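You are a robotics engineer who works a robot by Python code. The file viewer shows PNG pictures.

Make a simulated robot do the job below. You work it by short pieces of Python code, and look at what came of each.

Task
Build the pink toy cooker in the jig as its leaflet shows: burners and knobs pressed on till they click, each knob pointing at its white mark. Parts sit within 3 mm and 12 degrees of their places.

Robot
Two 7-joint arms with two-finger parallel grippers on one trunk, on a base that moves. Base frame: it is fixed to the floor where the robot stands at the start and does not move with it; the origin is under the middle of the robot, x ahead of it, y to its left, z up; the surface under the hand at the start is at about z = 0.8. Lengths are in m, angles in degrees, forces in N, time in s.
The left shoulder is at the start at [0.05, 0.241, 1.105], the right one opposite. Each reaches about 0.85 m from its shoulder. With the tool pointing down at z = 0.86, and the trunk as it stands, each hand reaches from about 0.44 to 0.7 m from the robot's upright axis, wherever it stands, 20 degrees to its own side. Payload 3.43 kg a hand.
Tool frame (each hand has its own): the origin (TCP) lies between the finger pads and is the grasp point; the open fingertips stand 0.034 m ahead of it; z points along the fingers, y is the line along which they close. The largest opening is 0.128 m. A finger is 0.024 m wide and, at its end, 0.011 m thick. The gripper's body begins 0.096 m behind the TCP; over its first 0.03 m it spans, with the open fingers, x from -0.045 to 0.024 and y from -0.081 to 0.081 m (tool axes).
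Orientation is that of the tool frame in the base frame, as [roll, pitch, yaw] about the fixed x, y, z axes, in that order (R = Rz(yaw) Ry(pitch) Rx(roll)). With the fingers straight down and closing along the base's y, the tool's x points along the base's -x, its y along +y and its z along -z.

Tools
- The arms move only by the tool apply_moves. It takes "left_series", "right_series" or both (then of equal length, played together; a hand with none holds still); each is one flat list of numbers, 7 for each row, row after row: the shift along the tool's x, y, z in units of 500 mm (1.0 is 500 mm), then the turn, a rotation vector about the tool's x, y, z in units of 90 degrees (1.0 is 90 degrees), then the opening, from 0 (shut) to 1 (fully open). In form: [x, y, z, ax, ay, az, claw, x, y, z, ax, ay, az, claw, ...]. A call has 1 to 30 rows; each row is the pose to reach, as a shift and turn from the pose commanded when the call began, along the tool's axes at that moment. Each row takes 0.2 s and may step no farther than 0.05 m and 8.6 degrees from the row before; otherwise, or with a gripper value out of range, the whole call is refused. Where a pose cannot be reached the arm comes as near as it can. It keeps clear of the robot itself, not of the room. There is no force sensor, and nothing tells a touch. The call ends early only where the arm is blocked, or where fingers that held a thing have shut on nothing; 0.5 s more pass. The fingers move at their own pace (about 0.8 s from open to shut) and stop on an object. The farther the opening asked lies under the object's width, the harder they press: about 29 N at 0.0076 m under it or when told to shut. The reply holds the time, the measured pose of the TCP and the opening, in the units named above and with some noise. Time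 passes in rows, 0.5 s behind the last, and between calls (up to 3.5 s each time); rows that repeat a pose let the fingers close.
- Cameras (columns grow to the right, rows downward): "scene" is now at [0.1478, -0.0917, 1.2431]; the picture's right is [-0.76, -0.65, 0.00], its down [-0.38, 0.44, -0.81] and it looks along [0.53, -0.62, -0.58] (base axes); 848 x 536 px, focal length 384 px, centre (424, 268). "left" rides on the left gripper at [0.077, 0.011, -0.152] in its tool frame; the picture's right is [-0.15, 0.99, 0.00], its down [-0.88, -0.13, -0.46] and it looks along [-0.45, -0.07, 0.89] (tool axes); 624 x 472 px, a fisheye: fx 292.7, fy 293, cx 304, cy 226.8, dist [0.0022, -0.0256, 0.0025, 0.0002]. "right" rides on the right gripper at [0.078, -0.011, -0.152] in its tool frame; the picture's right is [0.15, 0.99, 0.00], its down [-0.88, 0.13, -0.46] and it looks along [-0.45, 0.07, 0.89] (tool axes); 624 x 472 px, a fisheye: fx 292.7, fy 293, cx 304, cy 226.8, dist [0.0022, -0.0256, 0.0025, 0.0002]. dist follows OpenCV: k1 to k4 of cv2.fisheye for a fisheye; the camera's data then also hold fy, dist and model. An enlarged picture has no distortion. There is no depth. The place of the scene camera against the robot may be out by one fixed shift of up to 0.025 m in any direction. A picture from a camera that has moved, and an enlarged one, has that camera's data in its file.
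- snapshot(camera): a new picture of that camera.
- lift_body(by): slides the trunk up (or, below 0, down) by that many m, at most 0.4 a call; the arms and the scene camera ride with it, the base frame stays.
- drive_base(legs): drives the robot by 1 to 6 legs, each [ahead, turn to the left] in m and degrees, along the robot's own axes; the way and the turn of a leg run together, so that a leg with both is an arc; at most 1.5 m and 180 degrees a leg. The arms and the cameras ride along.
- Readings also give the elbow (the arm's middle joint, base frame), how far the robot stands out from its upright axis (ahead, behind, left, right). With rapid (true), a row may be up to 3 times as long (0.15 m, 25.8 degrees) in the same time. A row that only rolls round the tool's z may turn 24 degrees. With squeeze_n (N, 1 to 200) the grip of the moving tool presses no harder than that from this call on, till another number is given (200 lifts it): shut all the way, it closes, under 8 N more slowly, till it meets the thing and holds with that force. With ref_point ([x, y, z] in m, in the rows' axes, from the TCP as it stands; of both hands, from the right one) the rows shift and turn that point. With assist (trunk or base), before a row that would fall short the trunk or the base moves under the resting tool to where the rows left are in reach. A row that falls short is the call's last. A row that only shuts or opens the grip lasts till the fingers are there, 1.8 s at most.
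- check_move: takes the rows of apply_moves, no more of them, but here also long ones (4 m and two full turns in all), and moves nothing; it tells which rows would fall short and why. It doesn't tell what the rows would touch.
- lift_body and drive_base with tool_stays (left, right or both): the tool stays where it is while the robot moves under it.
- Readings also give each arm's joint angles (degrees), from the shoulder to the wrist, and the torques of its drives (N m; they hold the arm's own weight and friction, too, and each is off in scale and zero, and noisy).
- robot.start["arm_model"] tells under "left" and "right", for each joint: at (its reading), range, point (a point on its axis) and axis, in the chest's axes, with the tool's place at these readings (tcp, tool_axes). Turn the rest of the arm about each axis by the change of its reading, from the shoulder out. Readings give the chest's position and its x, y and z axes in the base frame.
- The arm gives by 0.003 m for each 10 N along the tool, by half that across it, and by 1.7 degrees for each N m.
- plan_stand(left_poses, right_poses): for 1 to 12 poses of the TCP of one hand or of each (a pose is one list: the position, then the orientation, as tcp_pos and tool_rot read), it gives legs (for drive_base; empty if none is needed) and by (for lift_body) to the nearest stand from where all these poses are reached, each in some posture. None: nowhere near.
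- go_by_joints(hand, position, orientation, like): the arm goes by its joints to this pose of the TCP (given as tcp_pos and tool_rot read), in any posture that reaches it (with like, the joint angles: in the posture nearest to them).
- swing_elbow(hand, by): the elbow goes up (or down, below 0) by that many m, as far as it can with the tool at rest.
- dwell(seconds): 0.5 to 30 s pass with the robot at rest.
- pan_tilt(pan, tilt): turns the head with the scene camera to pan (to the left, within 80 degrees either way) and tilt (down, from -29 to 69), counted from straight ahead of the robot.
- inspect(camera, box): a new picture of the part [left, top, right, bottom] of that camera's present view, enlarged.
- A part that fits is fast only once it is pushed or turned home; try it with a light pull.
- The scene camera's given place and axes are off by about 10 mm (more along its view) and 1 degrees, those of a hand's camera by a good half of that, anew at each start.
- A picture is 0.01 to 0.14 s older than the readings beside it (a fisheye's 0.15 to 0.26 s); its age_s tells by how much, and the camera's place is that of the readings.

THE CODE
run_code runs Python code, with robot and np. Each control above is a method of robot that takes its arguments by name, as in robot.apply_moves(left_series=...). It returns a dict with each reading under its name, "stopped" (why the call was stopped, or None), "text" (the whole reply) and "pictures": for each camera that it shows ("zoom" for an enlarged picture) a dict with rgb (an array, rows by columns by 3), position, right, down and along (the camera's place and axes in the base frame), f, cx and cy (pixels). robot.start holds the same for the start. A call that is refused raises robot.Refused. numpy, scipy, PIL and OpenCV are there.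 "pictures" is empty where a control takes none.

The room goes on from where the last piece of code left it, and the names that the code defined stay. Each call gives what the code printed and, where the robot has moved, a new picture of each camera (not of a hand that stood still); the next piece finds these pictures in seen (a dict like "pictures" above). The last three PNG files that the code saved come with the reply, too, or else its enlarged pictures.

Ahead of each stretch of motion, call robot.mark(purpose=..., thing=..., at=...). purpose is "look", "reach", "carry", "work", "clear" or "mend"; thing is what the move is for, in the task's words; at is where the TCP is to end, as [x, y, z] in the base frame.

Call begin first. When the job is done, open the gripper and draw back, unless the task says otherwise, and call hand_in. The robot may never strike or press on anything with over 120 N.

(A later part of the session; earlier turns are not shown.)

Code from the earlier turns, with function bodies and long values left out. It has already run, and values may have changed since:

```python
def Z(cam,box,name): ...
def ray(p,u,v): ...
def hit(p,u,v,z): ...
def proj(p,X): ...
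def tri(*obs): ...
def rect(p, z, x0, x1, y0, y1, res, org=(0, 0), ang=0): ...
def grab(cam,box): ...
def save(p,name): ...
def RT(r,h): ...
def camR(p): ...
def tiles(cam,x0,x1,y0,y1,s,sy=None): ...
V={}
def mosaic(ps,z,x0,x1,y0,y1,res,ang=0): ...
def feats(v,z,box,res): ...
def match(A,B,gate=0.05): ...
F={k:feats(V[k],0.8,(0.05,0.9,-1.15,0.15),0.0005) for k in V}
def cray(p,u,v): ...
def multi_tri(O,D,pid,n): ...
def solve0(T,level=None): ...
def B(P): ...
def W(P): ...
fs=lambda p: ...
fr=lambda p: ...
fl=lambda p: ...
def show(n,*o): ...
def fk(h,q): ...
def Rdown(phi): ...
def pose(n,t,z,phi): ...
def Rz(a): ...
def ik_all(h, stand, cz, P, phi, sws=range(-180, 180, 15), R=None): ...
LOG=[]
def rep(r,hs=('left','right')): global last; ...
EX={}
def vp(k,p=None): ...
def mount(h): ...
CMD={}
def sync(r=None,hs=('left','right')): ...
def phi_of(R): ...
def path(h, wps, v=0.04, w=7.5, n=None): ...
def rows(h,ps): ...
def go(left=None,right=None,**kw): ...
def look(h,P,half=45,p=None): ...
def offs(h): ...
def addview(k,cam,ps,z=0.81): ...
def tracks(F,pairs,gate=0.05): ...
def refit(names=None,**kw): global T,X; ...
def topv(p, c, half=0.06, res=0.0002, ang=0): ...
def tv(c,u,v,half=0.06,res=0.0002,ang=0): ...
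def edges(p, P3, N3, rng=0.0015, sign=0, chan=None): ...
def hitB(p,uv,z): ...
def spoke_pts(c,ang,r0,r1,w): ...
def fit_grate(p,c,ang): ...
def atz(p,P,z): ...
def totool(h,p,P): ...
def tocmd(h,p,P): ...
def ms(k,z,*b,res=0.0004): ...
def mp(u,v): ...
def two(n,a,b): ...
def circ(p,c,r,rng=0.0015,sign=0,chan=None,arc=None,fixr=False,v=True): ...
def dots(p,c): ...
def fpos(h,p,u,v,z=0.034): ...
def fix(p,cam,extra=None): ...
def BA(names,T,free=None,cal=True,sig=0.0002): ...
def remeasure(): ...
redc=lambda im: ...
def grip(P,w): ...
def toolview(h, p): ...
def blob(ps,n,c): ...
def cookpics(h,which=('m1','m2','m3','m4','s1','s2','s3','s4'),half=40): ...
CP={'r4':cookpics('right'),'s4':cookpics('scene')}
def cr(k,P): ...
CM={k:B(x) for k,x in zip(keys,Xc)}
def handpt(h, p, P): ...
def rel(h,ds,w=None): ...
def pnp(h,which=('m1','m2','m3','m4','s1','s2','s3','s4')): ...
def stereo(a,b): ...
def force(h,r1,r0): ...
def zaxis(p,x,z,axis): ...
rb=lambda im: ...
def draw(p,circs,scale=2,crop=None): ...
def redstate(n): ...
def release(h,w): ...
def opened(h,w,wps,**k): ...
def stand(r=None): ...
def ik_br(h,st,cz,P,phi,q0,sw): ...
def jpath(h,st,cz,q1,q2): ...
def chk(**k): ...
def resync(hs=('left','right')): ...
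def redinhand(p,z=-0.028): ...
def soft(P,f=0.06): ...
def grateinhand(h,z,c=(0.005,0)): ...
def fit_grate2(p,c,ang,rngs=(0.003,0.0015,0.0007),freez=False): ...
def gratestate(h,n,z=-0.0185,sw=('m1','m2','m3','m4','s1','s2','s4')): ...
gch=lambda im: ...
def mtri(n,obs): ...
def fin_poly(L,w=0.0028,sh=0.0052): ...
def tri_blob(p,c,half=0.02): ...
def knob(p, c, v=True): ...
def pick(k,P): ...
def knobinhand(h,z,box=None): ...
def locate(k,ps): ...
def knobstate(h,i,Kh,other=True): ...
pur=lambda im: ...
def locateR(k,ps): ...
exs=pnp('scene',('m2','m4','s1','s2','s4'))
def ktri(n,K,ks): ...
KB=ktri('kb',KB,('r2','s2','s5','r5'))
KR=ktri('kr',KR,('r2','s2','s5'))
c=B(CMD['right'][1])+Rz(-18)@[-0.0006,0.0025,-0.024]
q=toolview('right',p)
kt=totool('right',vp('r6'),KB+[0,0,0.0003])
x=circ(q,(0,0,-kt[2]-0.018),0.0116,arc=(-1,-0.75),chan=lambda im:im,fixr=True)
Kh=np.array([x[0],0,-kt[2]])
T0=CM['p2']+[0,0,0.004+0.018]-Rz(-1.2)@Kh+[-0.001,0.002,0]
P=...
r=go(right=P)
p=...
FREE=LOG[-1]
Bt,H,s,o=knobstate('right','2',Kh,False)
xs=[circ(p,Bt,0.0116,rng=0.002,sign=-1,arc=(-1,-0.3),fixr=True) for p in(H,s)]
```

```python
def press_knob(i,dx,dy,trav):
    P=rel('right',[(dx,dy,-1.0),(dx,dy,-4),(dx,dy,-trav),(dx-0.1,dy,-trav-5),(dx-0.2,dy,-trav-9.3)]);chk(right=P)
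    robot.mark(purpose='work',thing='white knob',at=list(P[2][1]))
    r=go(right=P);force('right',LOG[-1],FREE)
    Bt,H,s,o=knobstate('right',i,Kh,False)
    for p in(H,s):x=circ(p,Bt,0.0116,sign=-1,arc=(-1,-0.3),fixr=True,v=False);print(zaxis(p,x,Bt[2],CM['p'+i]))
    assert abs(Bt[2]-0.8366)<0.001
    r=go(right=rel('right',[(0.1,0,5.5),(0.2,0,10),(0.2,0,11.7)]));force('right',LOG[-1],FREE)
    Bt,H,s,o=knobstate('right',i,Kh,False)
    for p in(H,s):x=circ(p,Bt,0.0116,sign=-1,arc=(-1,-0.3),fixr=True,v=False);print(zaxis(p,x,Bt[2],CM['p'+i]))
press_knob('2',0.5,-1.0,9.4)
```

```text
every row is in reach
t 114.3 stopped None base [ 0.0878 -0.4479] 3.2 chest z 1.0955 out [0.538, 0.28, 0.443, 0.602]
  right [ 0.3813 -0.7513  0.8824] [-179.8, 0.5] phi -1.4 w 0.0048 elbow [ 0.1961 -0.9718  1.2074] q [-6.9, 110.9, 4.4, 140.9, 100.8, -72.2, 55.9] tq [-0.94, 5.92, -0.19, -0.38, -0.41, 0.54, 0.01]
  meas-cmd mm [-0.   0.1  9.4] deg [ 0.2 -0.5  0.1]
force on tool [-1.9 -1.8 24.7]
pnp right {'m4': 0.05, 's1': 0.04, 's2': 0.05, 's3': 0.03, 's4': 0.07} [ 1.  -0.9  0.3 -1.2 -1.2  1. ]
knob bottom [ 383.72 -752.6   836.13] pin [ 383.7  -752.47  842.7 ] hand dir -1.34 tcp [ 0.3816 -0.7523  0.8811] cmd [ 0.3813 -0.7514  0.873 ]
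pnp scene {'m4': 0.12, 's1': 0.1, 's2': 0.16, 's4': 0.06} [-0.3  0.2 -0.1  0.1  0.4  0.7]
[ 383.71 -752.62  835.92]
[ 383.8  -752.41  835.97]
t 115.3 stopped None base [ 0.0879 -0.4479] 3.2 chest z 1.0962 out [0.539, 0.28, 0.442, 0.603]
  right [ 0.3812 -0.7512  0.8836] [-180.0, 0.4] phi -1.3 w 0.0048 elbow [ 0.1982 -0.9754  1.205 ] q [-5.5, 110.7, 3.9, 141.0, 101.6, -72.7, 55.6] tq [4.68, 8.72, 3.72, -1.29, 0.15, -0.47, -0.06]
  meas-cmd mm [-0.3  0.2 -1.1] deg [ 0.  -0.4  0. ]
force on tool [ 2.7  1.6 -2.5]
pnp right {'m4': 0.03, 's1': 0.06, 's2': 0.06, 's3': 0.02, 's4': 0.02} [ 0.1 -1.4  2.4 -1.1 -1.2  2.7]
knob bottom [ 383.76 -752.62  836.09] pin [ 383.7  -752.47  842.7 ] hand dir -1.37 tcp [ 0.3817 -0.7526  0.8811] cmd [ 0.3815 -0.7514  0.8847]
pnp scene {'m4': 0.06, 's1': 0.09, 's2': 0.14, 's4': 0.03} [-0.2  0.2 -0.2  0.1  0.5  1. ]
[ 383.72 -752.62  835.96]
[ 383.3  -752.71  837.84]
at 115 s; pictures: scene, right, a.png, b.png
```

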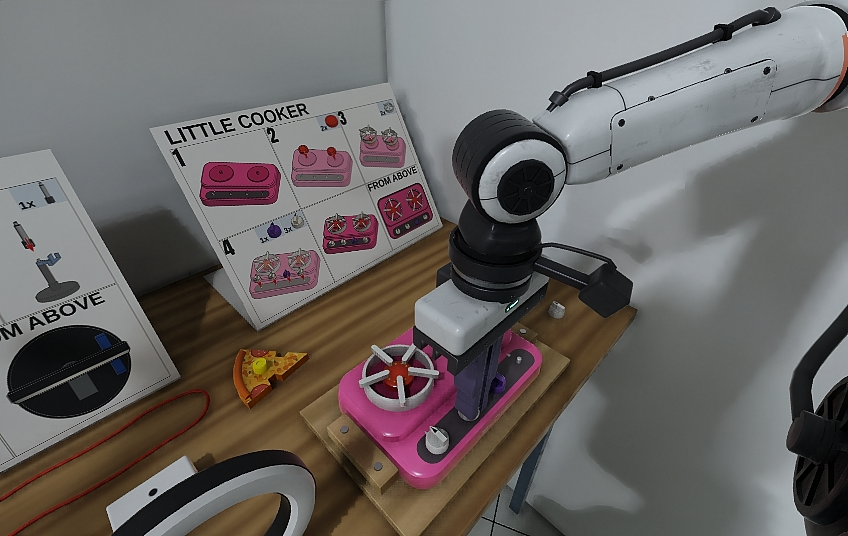

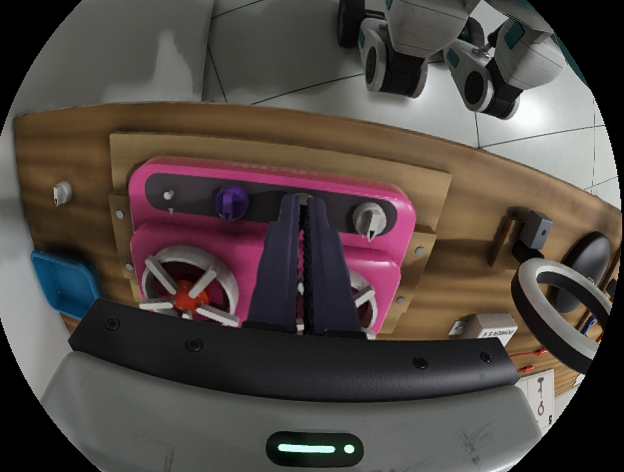

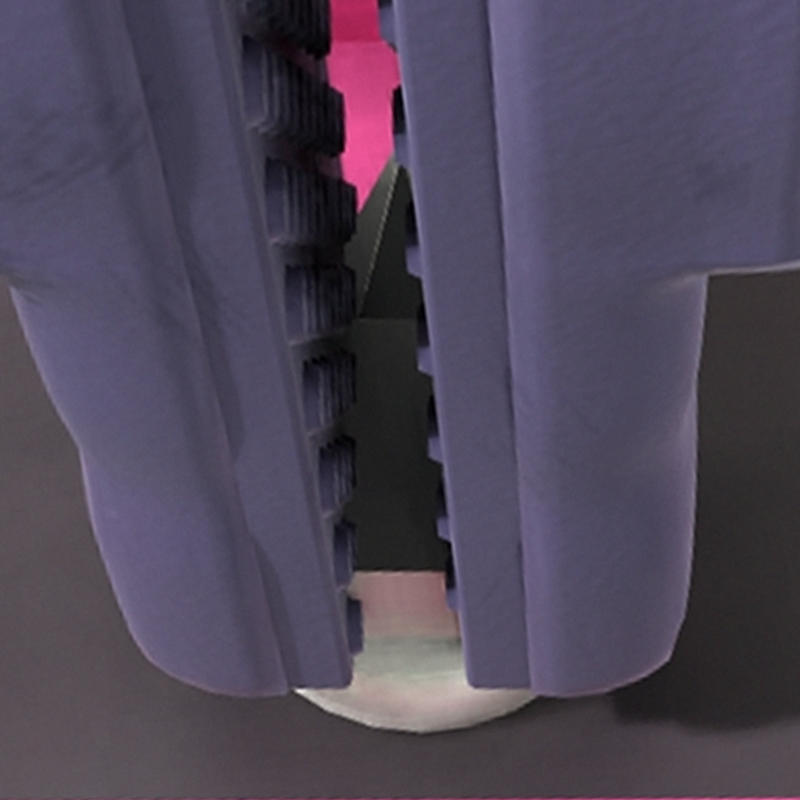

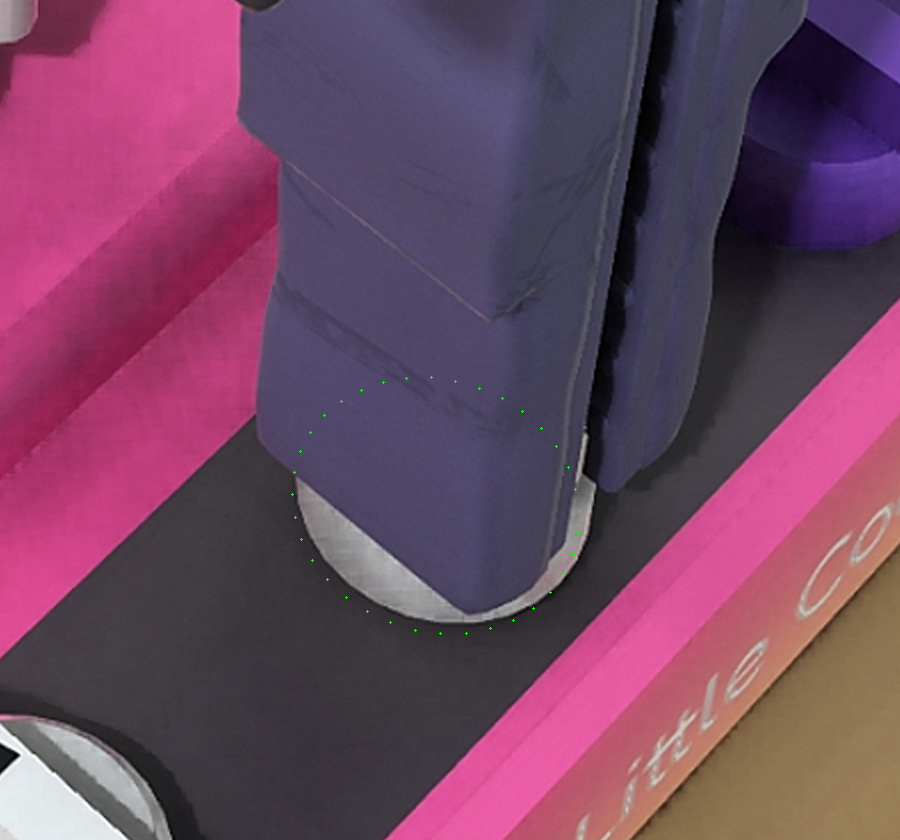

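```python
def seatcheck(ids,sw=('m1','m2','m3','m4','s1','s2','s4')):
    exs=pnp('scene',sw);ims=[]
    for i in ids:
        s=fix(look('scene',CM['p'+i]+[0,0,0.005],62),'scene',exs);c=np.r_[CM['p'+i][:2],0.8364]
        x=circ(s,c,0.0116,sign=-1,chan=pur if i=='3' else None,arc=(-1,-0.2),fixr=True,v=False);print(i,'bottom',zaxis(s,x,c[2],c));ims.append(draw(s,[(c,0.0116)],1,(250,80,600,480)))
    save(np.hstack(ims),'c')
seatcheck('13',('m4','s1','s2','s4'))
P=rel('right',[(0,0,4),(0,0,9),(0,0,10),(0,0,6),(0,0,2),(0,0,-3),(-0.1,0,-8),(-0.2,0,-12),(-0.3,0,-14.5)]);chk(right=P)
robot.mark(purpose='mend',thing='white knob',at=list(P[5][1]))
r=go(right=P);force('right',LOG[-1],FREE)
Bt,H,s,o=knobstate('right','2',Kh,False)
for p in(H,s):x=circ(p,Bt,0.0116,sign=-1,arc=(-1,-0.3),fixr=True,v=False);print(zaxis(p,x,Bt[2],CM['p2']))
```

```text
pnp scene {'m4': 0.06, 's1': 0.09, 's2': 0.14, 's4': 0.03} [-0.2  0.2 -0.2  0.1  0.5  1. ]
1 bottom [ 384.84 -702.3   835.74]
3 bottom [ 382.55 -802.66  836.18]
every row is in reach
t 117.3 stopped None base [ 0.0878 -0.4479] 3.2 chest z 1.0973 out [0.538, 0.28, 0.444, 0.601]
  right [ 0.3817 -0.7505  0.8825] [-179.7, 0.6] phi -1.4 w 0.0048 elbow [ 0.2009 -0.9725  1.2069] q [-7.3, 111.1, 4.7, 141.0, 100.6, -72.0, 56.2] tq [-2.76, 4.6, -1.78, 0.5, -0.02, 1.02, 0.02]
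  meas-cmd mm [ 0.5  1.  12.3] deg [ 0.3 -0.6  0.1]
force on tool [-2.2 -4.5 33.5]
pnp right {'m4': 0.03, 's1': 0.05, 's2': 0.06, 's3': 0.01, 's4': 0.04} [ 0.5 -0.9  0.3 -1.   1.7  3.2]
knob bottom [ 383.75 -752.57  836.08] pin [ 383.7  -752.47  842.7 ] hand dir -1.31 tcp [ 0.3815 -0.7523  0.8811] cmd [ 0.3812 -0.7514  0.8702]
pnp scene {'m4': 0.06, 's1': 0.1, 's2': 0.15, 's4': 0.04} [-0.2  0.2 -0.3  0.1  0.4  0.9]
[ 383.71 -752.59  835.92]
[ 383.78 -752.43  835.95]
at 117 s; pictures: scene, c.png, a.png, b.png
```

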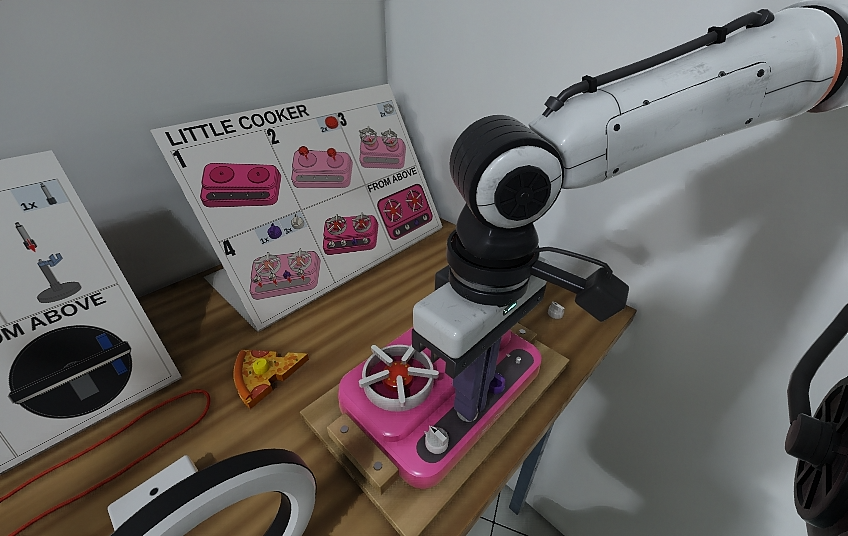

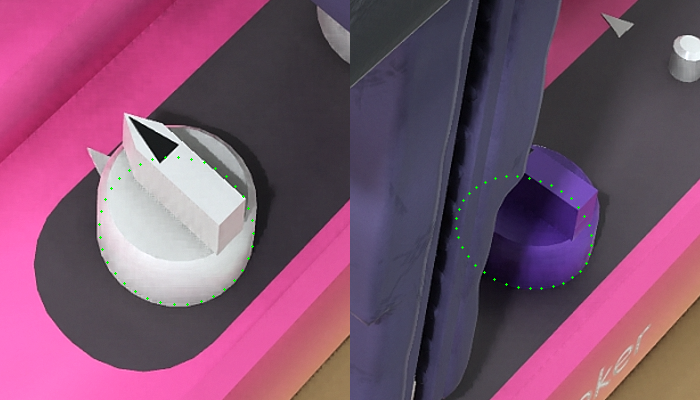

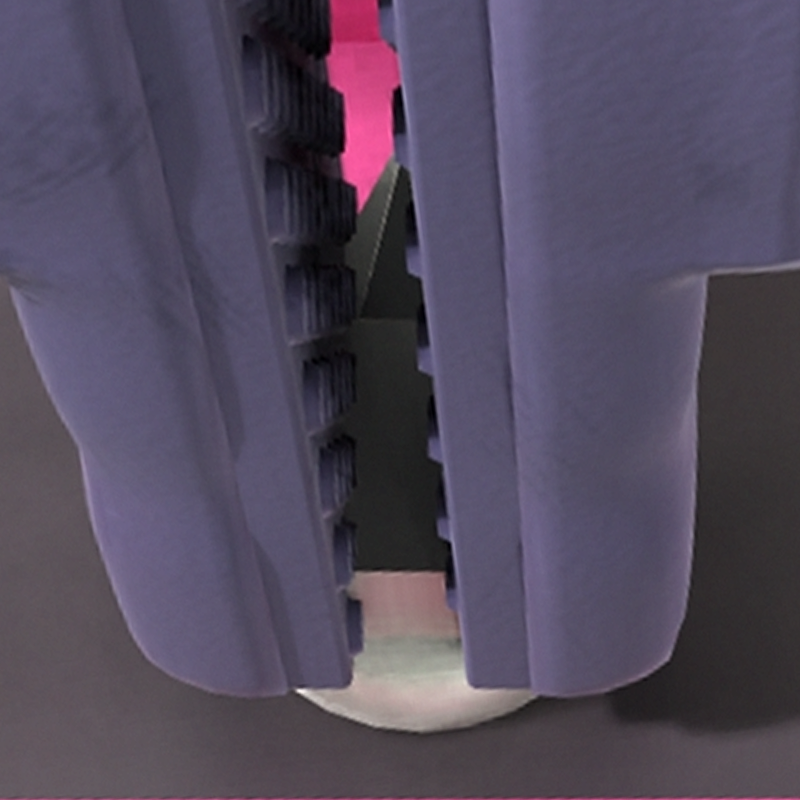

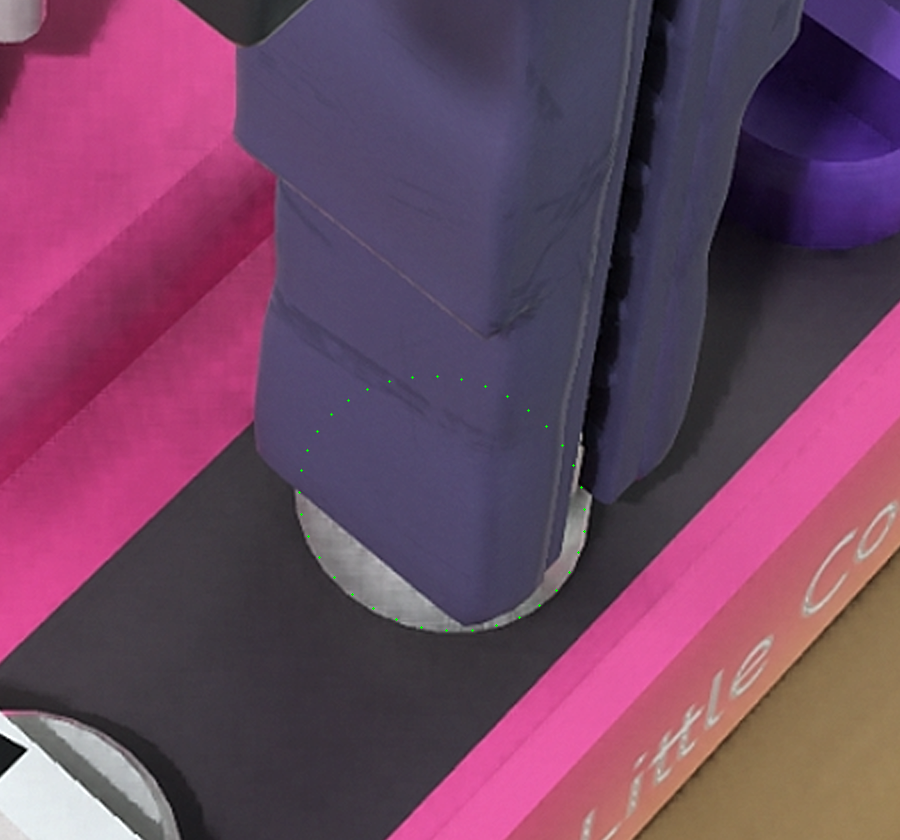

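```python
P=rel('right',[(0.1,0,7),(0.3,0,12),(0.3,0,14.2),(0.3,0,14.5)])
robot.mark(purpose='work',thing='white knob',at=list(P[-1][1]))
r=go(right=P);force('right',LOG[-1],FREE)
rep(robot.dwell(seconds=0.5),['right']);force('right',LOG[-1],FREE)
Bt,H,s,o=knobstate('right','2',Kh,False)
for p in(H,s):x=circ(p,Bt,0.0116,sign=-1,arc=(-1,-0.3),fixr=True,v=False);print(zaxis(p,x,Bt[2],CM['p2']))
```

```text
t 118.2 stopped None base [ 0.0879 -0.4478] 3.3 chest z 1.0961 out [0.54, 0.28, 0.442, 0.603]
  right [ 0.382  -0.7509  0.8825] [179.9, 0.3] phi -1.3 w 0.0048 elbow [ 0.1946 -0.9724  1.2028] q [-5.8, 110.7, 3.9, 141.0, 101.3, -72.5, 55.7] tq [5.81, 8.28, 3.97, -1.28, 0.25, -0.99, -0.02]
  meas-cmd mm [ 0.5  0.5 -2.2] deg [-0.1 -0.3 -0. ]
force on tool [ 3.6  1.5 -6. ]
t 118.7 stopped None base [ 0.0879 -0.4478] 3.2 chest z 1.0964 out [0.54, 0.28, 0.442, 0.603]
  right [ 0.382  -0.7509  0.8825] [179.9, 0.3] phi -1.3 w 0.0048 elbow [ 0.1946 -0.9724  1.2028] q [-5.9, 110.6, 3.8, 141.0, 101.2, -72.4, 55.6] tq [5.27, 8.16, 3.94, -1.4, 0.25, -1.02, -0.01]
force on tool [ 3.1  1.5 -4.3]
pnp right {'m4': 0.07, 's1': 0.05, 's2': 0.07, 's3': 0.02, 's4': 0.07} [ 0.7 -1.   1.2 -0.9 -0.7  2. ]
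knob bottom [ 383.72 -752.66  836.12] pin [ 383.7  -752.47  842.7 ] hand dir -1.31 tcp [ 0.3817 -0.7526  0.8811] cmd [ 0.3815 -0.7514  0.8847]
pnp scene {'m4': 0.12, 's1': 0.09, 's2': 0.14, 's4': 0.06} [-0.4  0.2 -0.2  0.1  0.6  0.7]
[ 383.72 -752.62  835.88]
[ 383.79 -752.42  836.04]
at 119 s; pictures: scene, a.png, b.png
```

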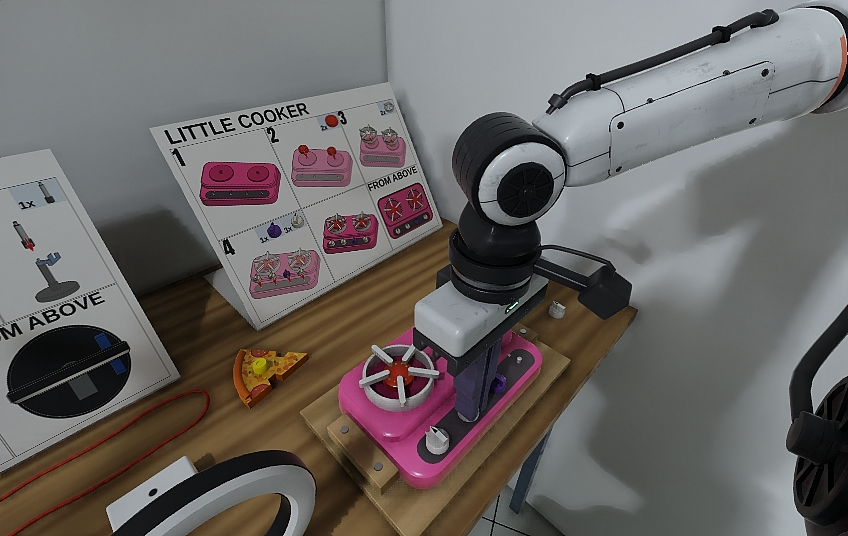

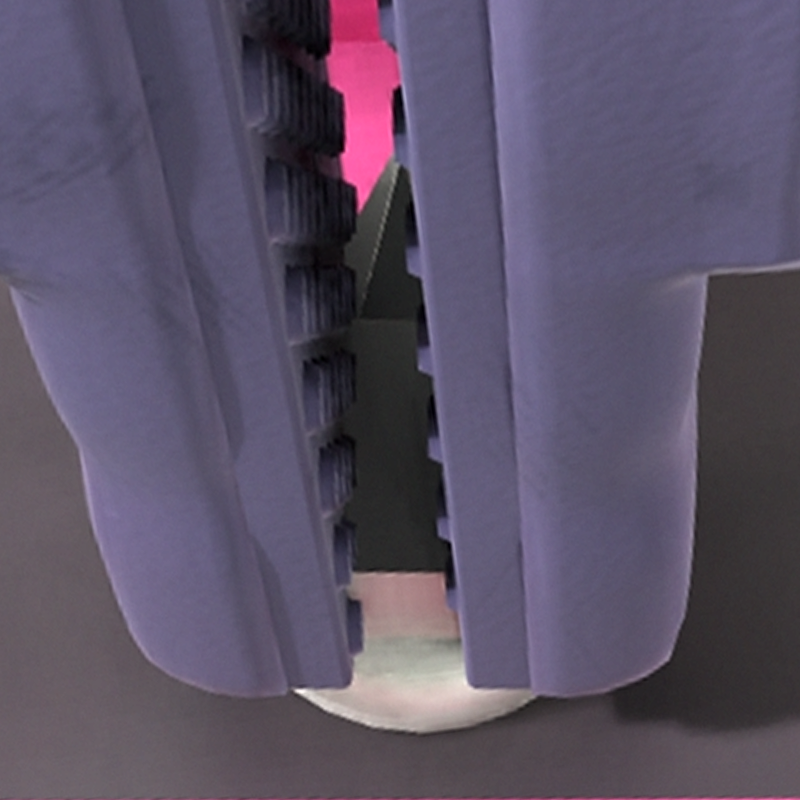

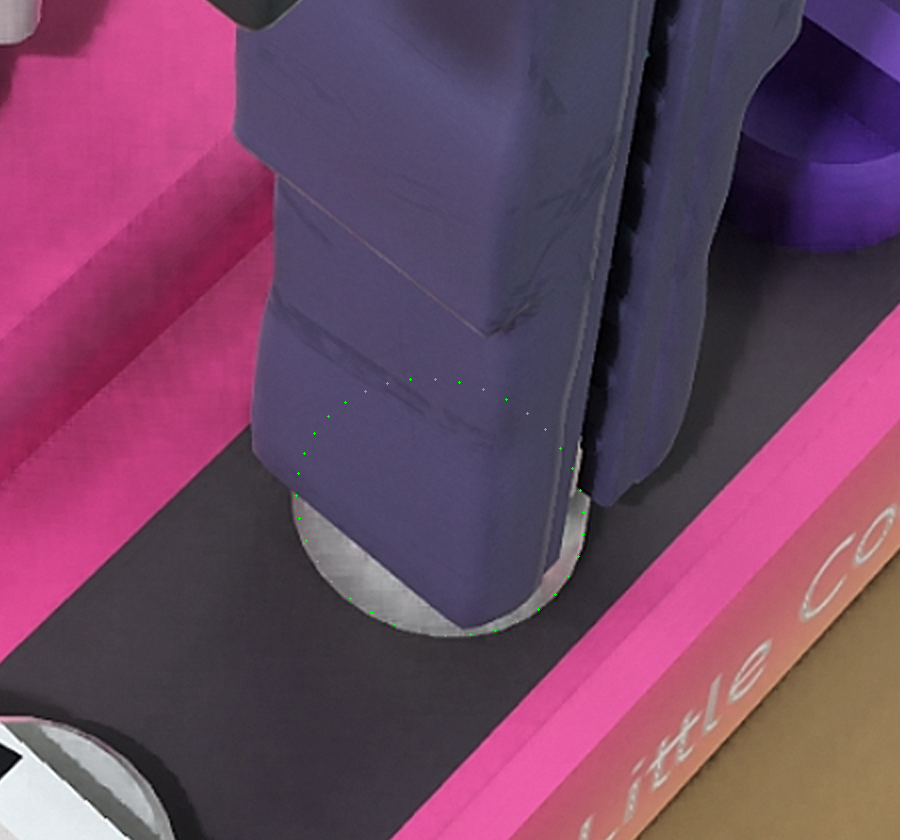

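```python
sn=robot.snapshot(camera='scene')['pictures']['scene'];sr=robot.snapshot(camera='right')['pictures']['right']
wl=[B(hit(fs(sn),636,309,0.799)),B(hit(fr(sr),14,117,0.799)),B(hit(fr(sr),205,60,0))];print(wl);assert max(w[1] for w in wl[:2])<-1.1
p0=B(CMD['right'][1]);c=KR+[0,0.0012,0]
P=soft(opened('right',0.018,[(p0[0],p0[1],0.915,-1.3),(0.392,-0.87,0.935,-5),(c[0],c[1]+0.012,0.915,-9),(c[0],c[1],0.885,-9.4),(c[0],c[1],0.867,-9.4)],v=0.035));P.append(P[-1])
chk(right=P+[(P[-1][0],P[-1][1]-[0,0,0.027],0.1)])
robot.mark(purpose='reach',thing='white knob',at=list(W(KR+[0,0,0.027])))
r=go(right=P)
x,p,q=knobinhand('right',-0.05);save(topv(q,(0,0,-0.05),0.02,0.00005),'a')
ex=pnp('right',('m4','s3','s4'));print(totool('right',fix(p,'right',ex),KR));seatcheck('123',('m4','s1','s2','s4'))
```

```text
[array([ 0.3161, -1.11  ,  0.799 ]), array([ 0.3137, -1.1092,  0.799 ]), array([ 0.221 , -1.1159,  0.    ])]
every row is in reach
t 122.3 stopped None base [ 0.0879 -0.4479] 3.2 chest z 1.0961 out [0.539, 0.28, 0.442, 0.645]
  right [ 0.4041 -1.0098  0.8683] [-179.7, 0.2] phi -9.5 w 0.0186 elbow [ 0.1181 -0.9798  1.1955] q [32.6, 113.2, -50.0, 103.3, 106.0, -71.3, 7.7] tq [3.0, 11.37, 5.48, -2.01, 0.01, -0.03, 0.03]
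  meas-cmd mm [-0.4 -0.9  1.3] deg [ 0.3 -0.2  0.1]
knob [ 0.569 -0.022  0.32   1.02 ] z -0.05 res 2.6e-05
knob in hand by size [ 0.0003 -0.0001 -0.0493] at given z [ 0.0006 -0.    ]
pnp right {'m4': 0.01, 's3': 0.02, 's4': 0.03} [ 0.2  0.   0.5  0.6 -1.2  2.8]
[-0.0006  0.0004  0.0497]
pnp scene {'m4': 0.05, 's1': 0.1, 's2': 0.15, 's4': 0.03} [-0.1  0.2 -0.3  0.1  0.3  1.1]
1 bottom [ 384.83 -702.3   835.77]
2 bottom [ 383.75 -752.44  836.03]
3 bottom [ 382.67 -802.61  836.09]
at 122 s; pictures: scene, right, a.png, c.png
```

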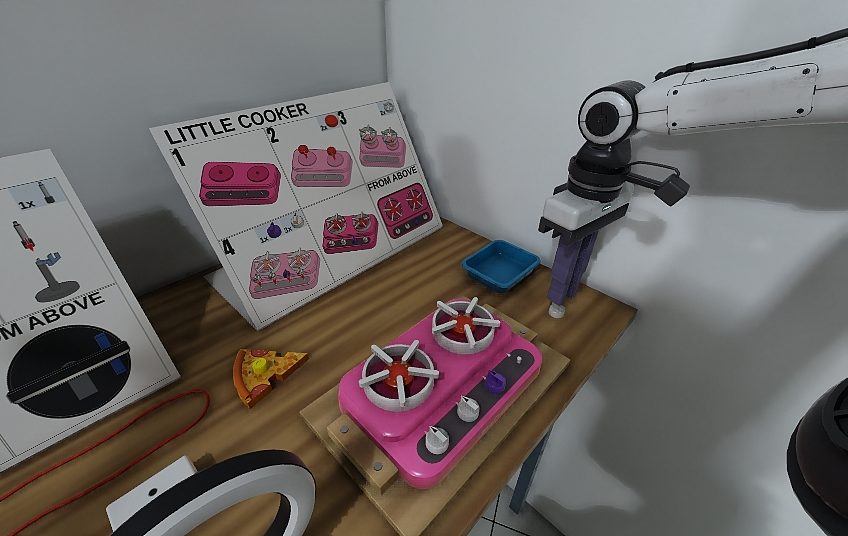

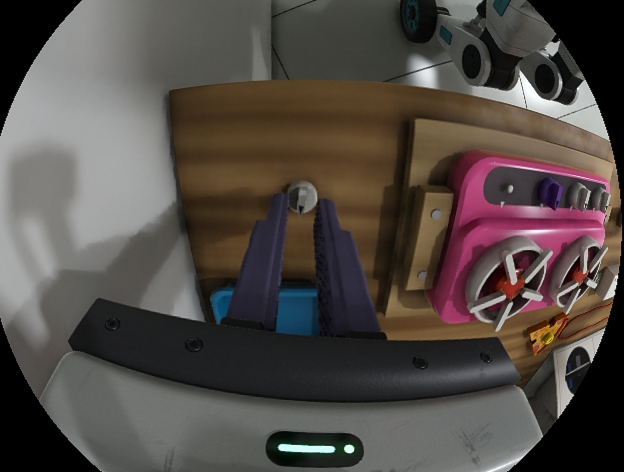

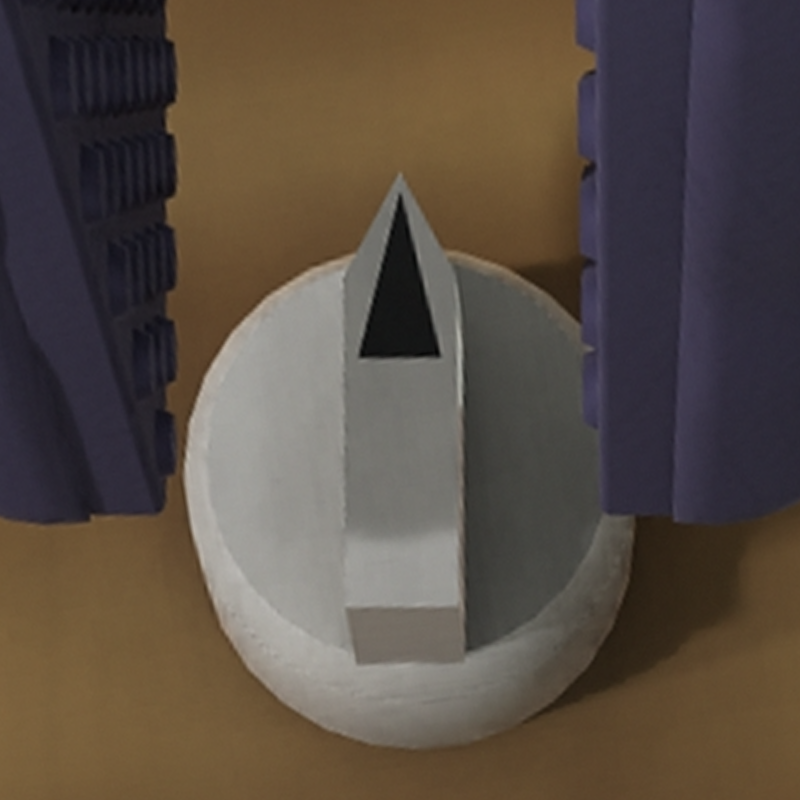

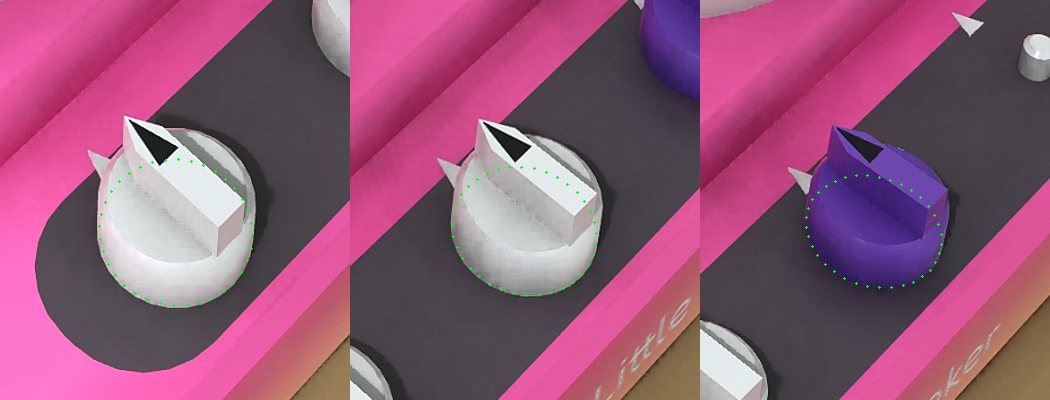

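```python
P=grip(rel('right',[(0.4,0,-8),(0.4,0,-17),(0.4,0,-22.6)]),0.0);chk(right=P)
robot.mark(purpose='reach',thing='white knob',at=list(P[-1][1]))
r=go(right=P);c=B(CMD['right'][1])
p=grab('right',[258,160,348,250]);q=toolview('right',p);save(np.clip(topv(q,(0,0,-0.027),0.02,0.00005)*1.6,0,255).astype(np.uint8),'c')
kt=totool('right',fix(p,'right',pnp('right',('m4','s3','s4'))),KR);print('tool',kt)
x=circ(q,(-kt[0],0,-kt[2]-0.018),0.0116,arc=(-1,-0.75),chan=lambda im:im,fixr=True)
assert r['stopped'] is None and 0.003<r['right_gripper_width']<0.007 and abs(kt[2]-0.027)<0.002
Kh=np.array([x[0],0,-kt[2]])
T0=CM['p4']+[0,0,0.0045+0.018]-Rz(-1.2)@Kh+[-0.0002,0.001,0]
P=soft(path('right',[(c[0],c[1]+0.002,0.885,-9),(0.392,-0.94,0.922,-5),(T0[0],T0[1]-0.008,T0[2]+0.018,-1.6),(*T0,-1.2)],v=0.03));P.append(P[-1]);chk(right=P+[(P[-1][0],P[-1][1]-[0,0,0.022],0)])
robot.mark(purpose='carry',thing='white knob',at=list(P[-1][1]))
r=go(right=P);FREE=LOG[-1]
Bt,H,s,o=knobstate('right','4',Kh,False)
xs=[circ(p,Bt,0.0116,rng=0.002,sign=-1,arc=(-1,-0.3),fixr=True) for p in(H,s)]
stereo((H,np.r_[xs[0][:2],Bt[2]]),(s,np.r_[xs[1][:2],Bt[2]]))
```

```text
every row is in reach
t 124.0 stopped None base [ 0.0879 -0.4479] 3.2 chest z 1.0961 out [0.539, 0.28, 0.442, 0.645]
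  right [ 0.4043 -1.0086  0.8463] [-179.6, 0.2] phi -9.5 w 0.0046 elbow [ 0.1249 -0.9826  1.1832] q [31.7, 111.7, -52.3, 103.3, 104.4, -68.2, 8.4] tq [3.23, 11.27, 5.32, -1.68, -0.02, -0.02, 0.0]
  meas-cmd mm [-0.5  0.3  1.9] deg [ 0.4 -0.2  0.1]
pnp right {'m4': 0.06, 's3': 0.05, 's4': 0.11} [ 0.3 -0.6  0.9 -0.8  0.2  2. ]
tool [-0.0005  0.0001  0.0274]
circle [ 0.1  -0.24 11.6 ] res 1.6e-05 r/h 0.05949
every row is in reach
t 126.5 stopped None base [ 0.0879 -0.4479] 3.2 chest z 1.0962 out [0.539, 0.28, 0.442, 0.598]
  right [ 0.3811 -0.8521  0.891 ] [179.9, 0.0] phi -1.4 w 0.0046 elbow [ 0.1183 -0.9755  1.2028] q [31.7, 114.5, -37.3, 131.6, 104.0, -74.2, 30.2] tq [3.44, 8.94, 4.59, -1.75, 0.08, 0.0, -0.03]
  meas-cmd mm [-0.2 -0.3 -1.6] deg [-0.1 -0.   0.2]
pnp right {'m2': 9.05, 's2': 0.08, 's3': 0.02, 's4': 0.04} [ 0.   0.3  0.5  1.4 -3.6  1.8]
knob bottom [ 380.85 -853.48  845.79] pin [ 381.6  -852.73  842.7 ] hand dir -1.51 tcp [ 0.3807 -0.8535  0.8912] cmd [ 0.3813 -0.8517  0.8926]
pnp scene {'s1': 0.03, 's2': 0.04} [-0.   0.2 -0.3 -0.4  1.6  4.8]
circle [ 380.91 -853.38   11.6 ] res 2.8e-05 r/h 0.05952
circle [ 379.29 -851.97   11.6 ] res 6.1e-05 r/h 0.03129
stereo [ 380.53 -853.28  844.63] 0.8
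at 127 s; pictures: scene, right, c.png, a.png, b.png
```

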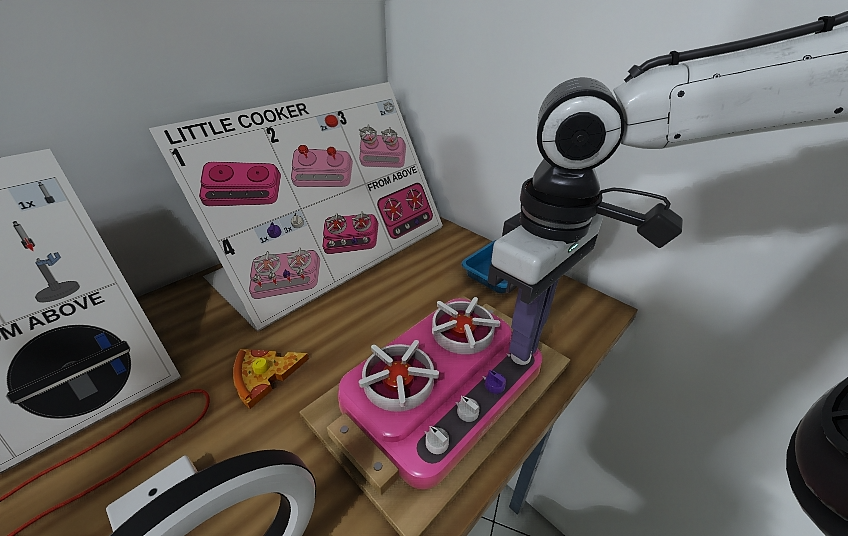

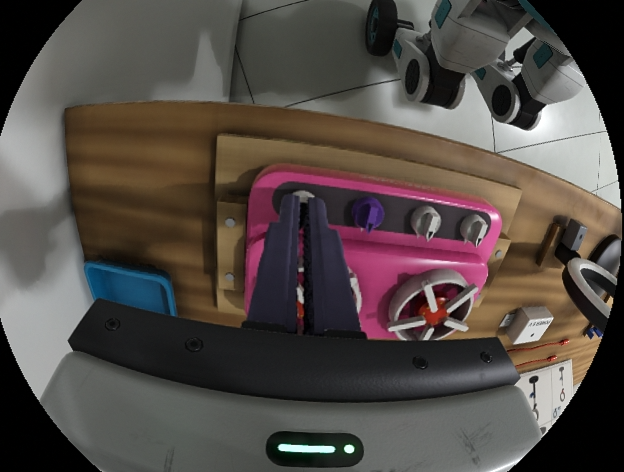

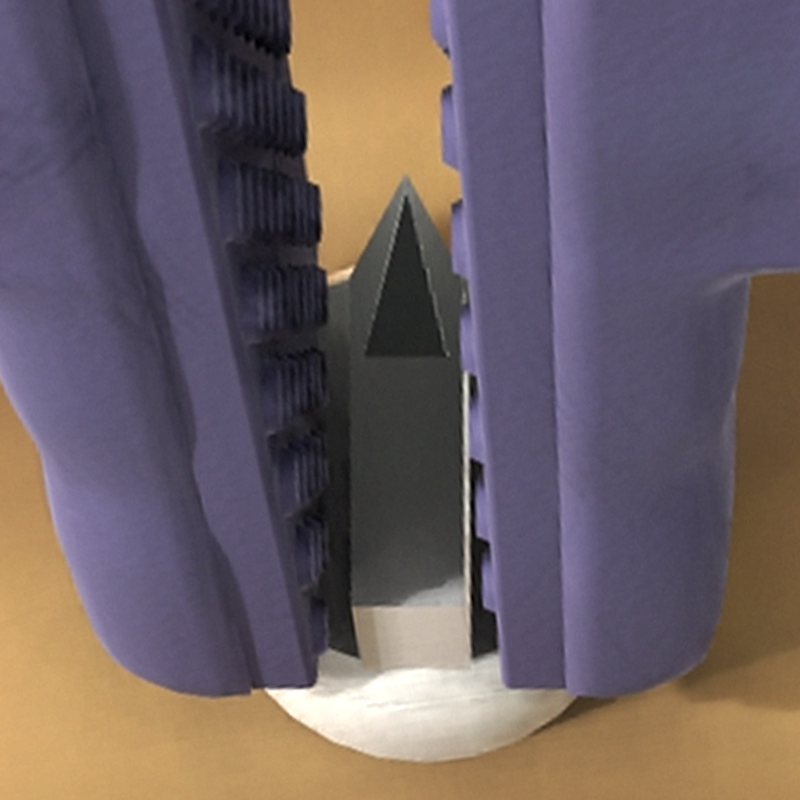

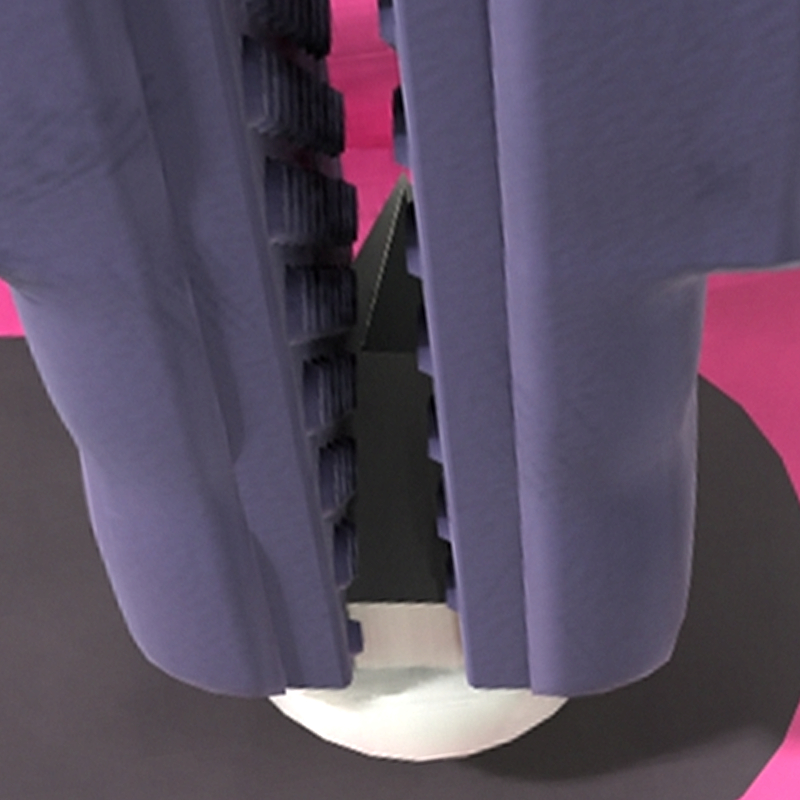

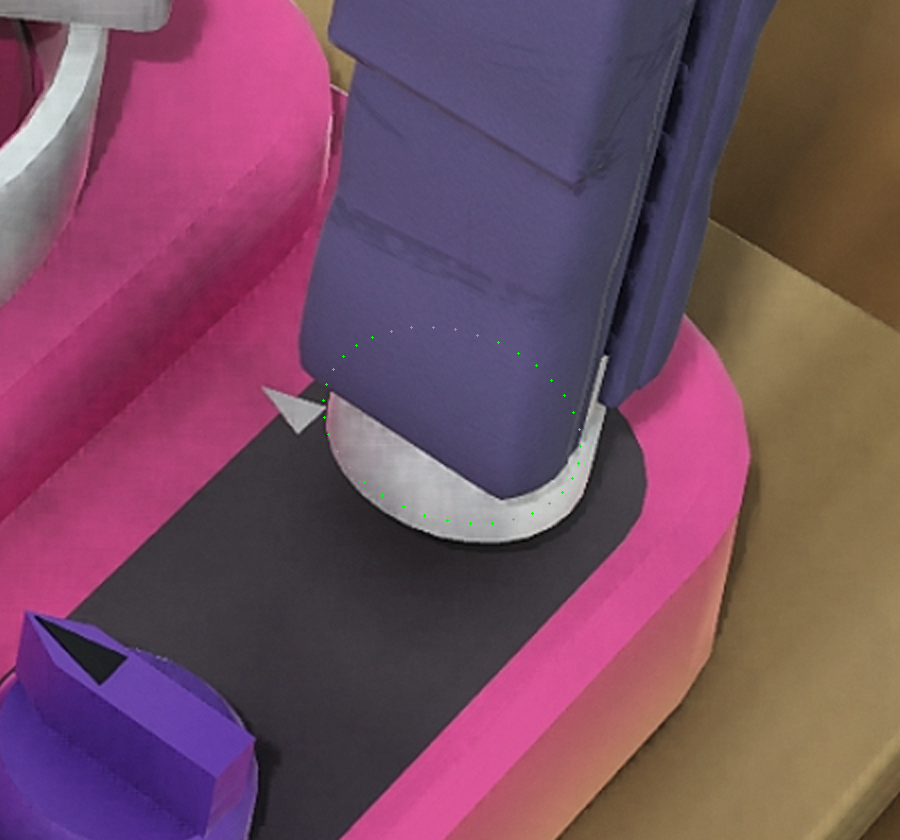

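```python
pnp0=pnp
def pnp(h,which=None):
    if h=='scene':
        # the head has not moved: keep its fitted pose, trimmed on the two near screws and the free mark
        e0=np.array([-0.2,0.2,-0.25,0.1,0.45,0.9])/1000;return e0
    return pnp0(h,('s1','s2','s3','s4'))
Bt,H,s,o=knobstate('right','4',Kh,False)
for n in('s1','s2'):print(n,((blob([fix(look('scene',CM[n],62),'scene',pnp('scene'))],n,CM[n])-CM[n])*1000).round(2))
xs=[circ(p,Bt,0.0116,rng=0.002,sign=-1,arc=(-1,-0.3),fixr=True) for p in(H,s)]
stereo((H,np.r_[xs[0][:2],Bt[2]]),(s,np.r_[xs[1][:2],Bt[2]]))
save(np.hstack([topv(s,CM['m4'],0.008,0.00004),topv(vp('s4',CP['s4']['m4']),CM['m4'],0.008,0.00004)]),'c')
```

```text
pnp right {'s2': 0.01, 's3': 0.02, 's4': 0.03} [-0.2 -0.2  0.7 -0.5 -2.8  1.4]
knob bottom [ 380.86 -853.57  845.57] pin [ 381.6  -852.73  842.7 ] hand dir -1.47 tcp [ 0.3806 -0.8536  0.8909] cmd [ 0.3813 -0.8517  0.8926]
s1 [-0.07  0.07  0.  ]
s2 [-0.   -0.21  0.  ]
circle [ 380.91 -853.48   11.6 ] res 3.1e-05 r/h 0.05957
circle [ 380.2  -852.74   11.6 ] res 6.7e-05 r/h 0.03127
stereo [ 380.79 -853.43  844.94] 0.35
at 127 s; pictures: a.png, b.png, c.png
```

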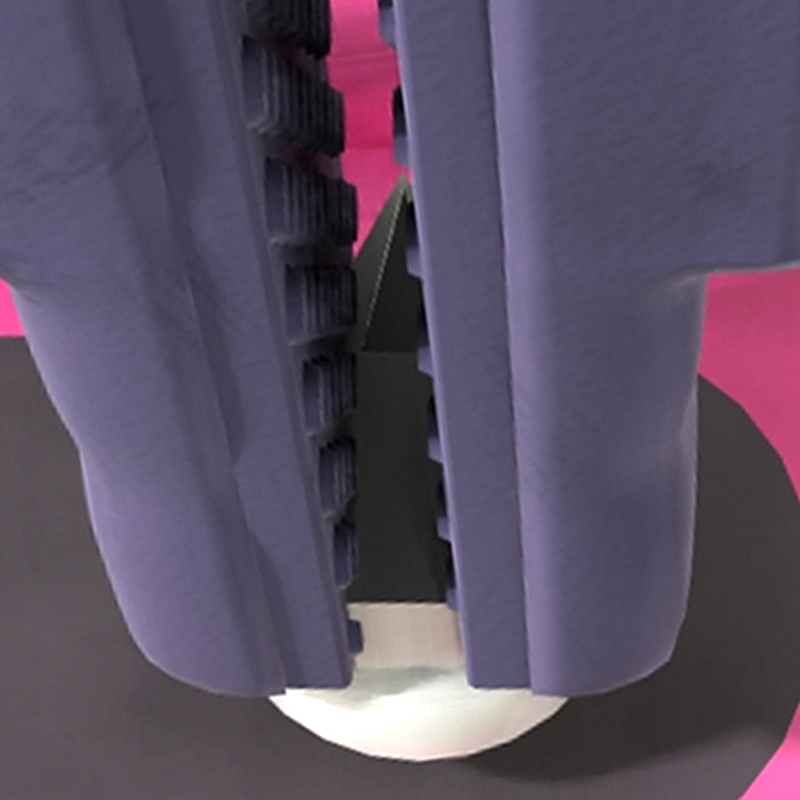

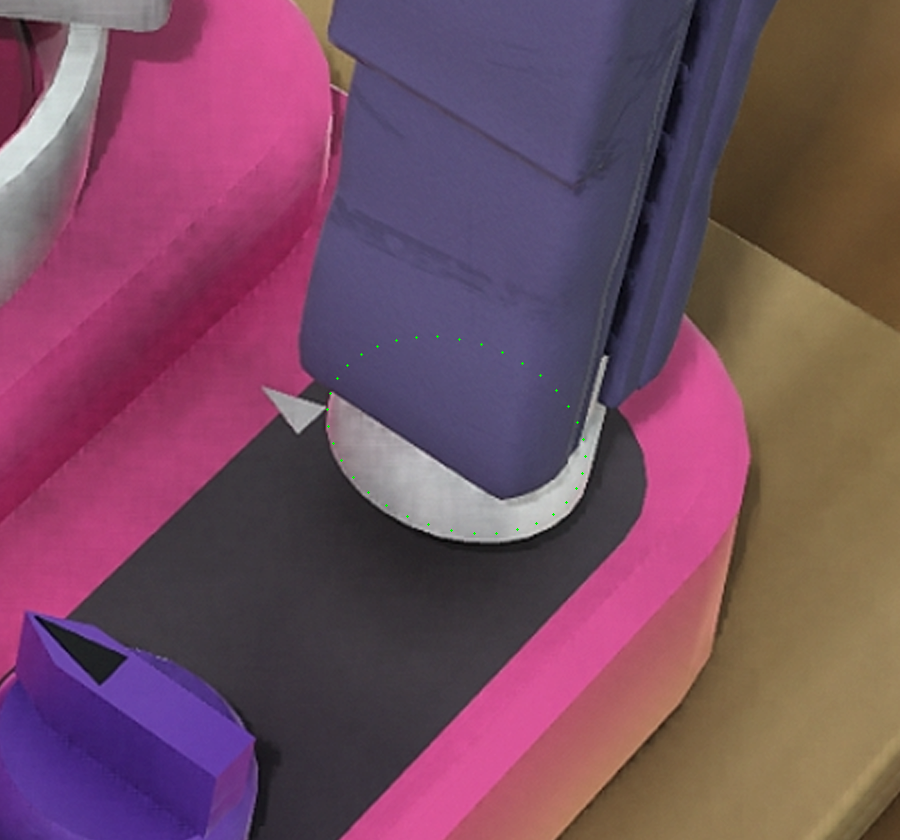

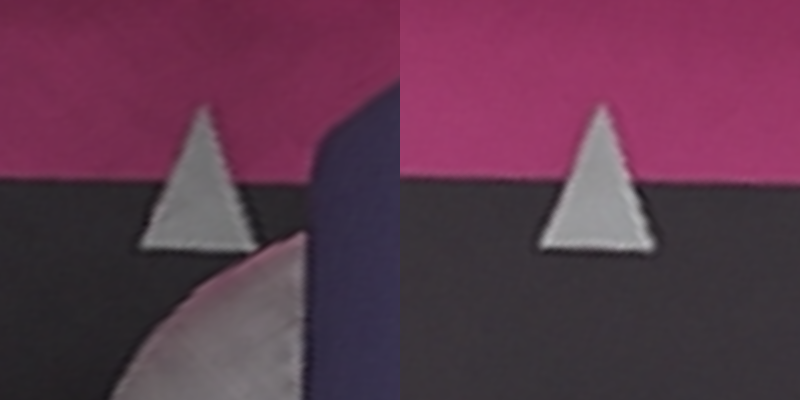

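```python
dx,dy=1.1,0.6
P=rel('right',[(dx,dy,-0.7),(dx,dy,-3.5),(dx,dy,-9),(dx-0.1,dy,-15),(dx-0.3,dy,-20.6)]);chk(right=P)
robot.mark(purpose='work',thing='white knob',at=list(P[2][1]))
r=go(right=P);force('right',LOG[-1],FREE)
def st4():
    Bt,H,s,o=knobstate('right','4',Kh,False)
    for p in(H,s):x=circ(p,Bt,0.0116,rng=0.002,sign=-1,arc=(-1,-0.3),fixr=True,v=False);print(zaxis(p,x,Bt[2],CM['p4']))
    return Bt
Bt=st4();assert abs(Bt[2]-0.8363)<0.001
r=go(right=rel('right',[(0.1,0,7),(0.3,0,12),(0.3,0,14.0),(0.3,0,14.3)]));force('right',LOG[-1],FREE)
Bt=st4()
```

```text
every row is in reach
t 127.8 stopped None base [ 0.0878 -0.4478] 3.2 chest z 1.0973 out [0.538, 0.28, 0.444, 0.598]
  right [ 0.3809 -0.8514  0.8836] [-179.9, 0.2] phi -1.5 w 0.0046 elbow [ 0.1193 -0.9765  1.1986] q [30.6, 113.5, -38.0, 131.5, 102.1, -73.0, 31.0] tq [-1.75, 4.12, -0.24, -1.48, -0.67, 0.99, -0.03]
  meas-cmd mm [-1.2 -0.3 11.6] deg [ 0.1 -0.2  0.3]
force on tool [-6.4  0.4 27.9]
pnp right {'s2': 0.01, 's3': 0.01, 's4': 0.02} [-0.1 -0.7  0.3  0.6 -1.3  1.8]
knob bottom [ 381.45 -852.8   836.7 ] pin [ 381.6  -852.73  842.7 ] hand dir -1.53 tcp [ 0.3811 -0.8526  0.8821] cmd [ 0.3821 -0.8511  0.872 ]
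[ 381.6  -852.74  836.46]
[ 381.65 -852.71  836.48]
t 128.8 stopped None base [ 0.0879 -0.4478] 3.2 chest z 1.0956 out [0.539, 0.28, 0.442, 0.599]
  right [ 0.382  -0.8499  0.8854] [179.9, -0.1] phi -1.4 w 0.0046 elbow [ 0.1205 -0.977   1.1987] q [30.9, 113.6, -37.2, 131.4, 103.0, -74.0, 30.9] tq [3.66, 8.59, 5.49, -2.45, -0.18, 0.31, -0.04]
  meas-cmd mm [-0.4  1.2 -0.9] deg [-0.1  0.1  0.2]
force on tool [-2.7  0.1  0.3]
pnp right {'s2': 0.03, 's3': 0.04, 's4': 0.04} [ 0.6 -1.7  3.6  2.1 -4.   2.1]
knob bottom [ 381.34 -852.69  836.96] pin [ 381.6  -852.73  842.7 ] hand dir -1.54 tcp [ 0.3814 -0.8526  0.8823] cmd [ 0.3824 -0.8511  0.8863]
[ 381.6  -852.7   836.58]
[ 382.17 -852.5   839.64]
at 129 s; pictures: scene, right, a.png, b.png
```

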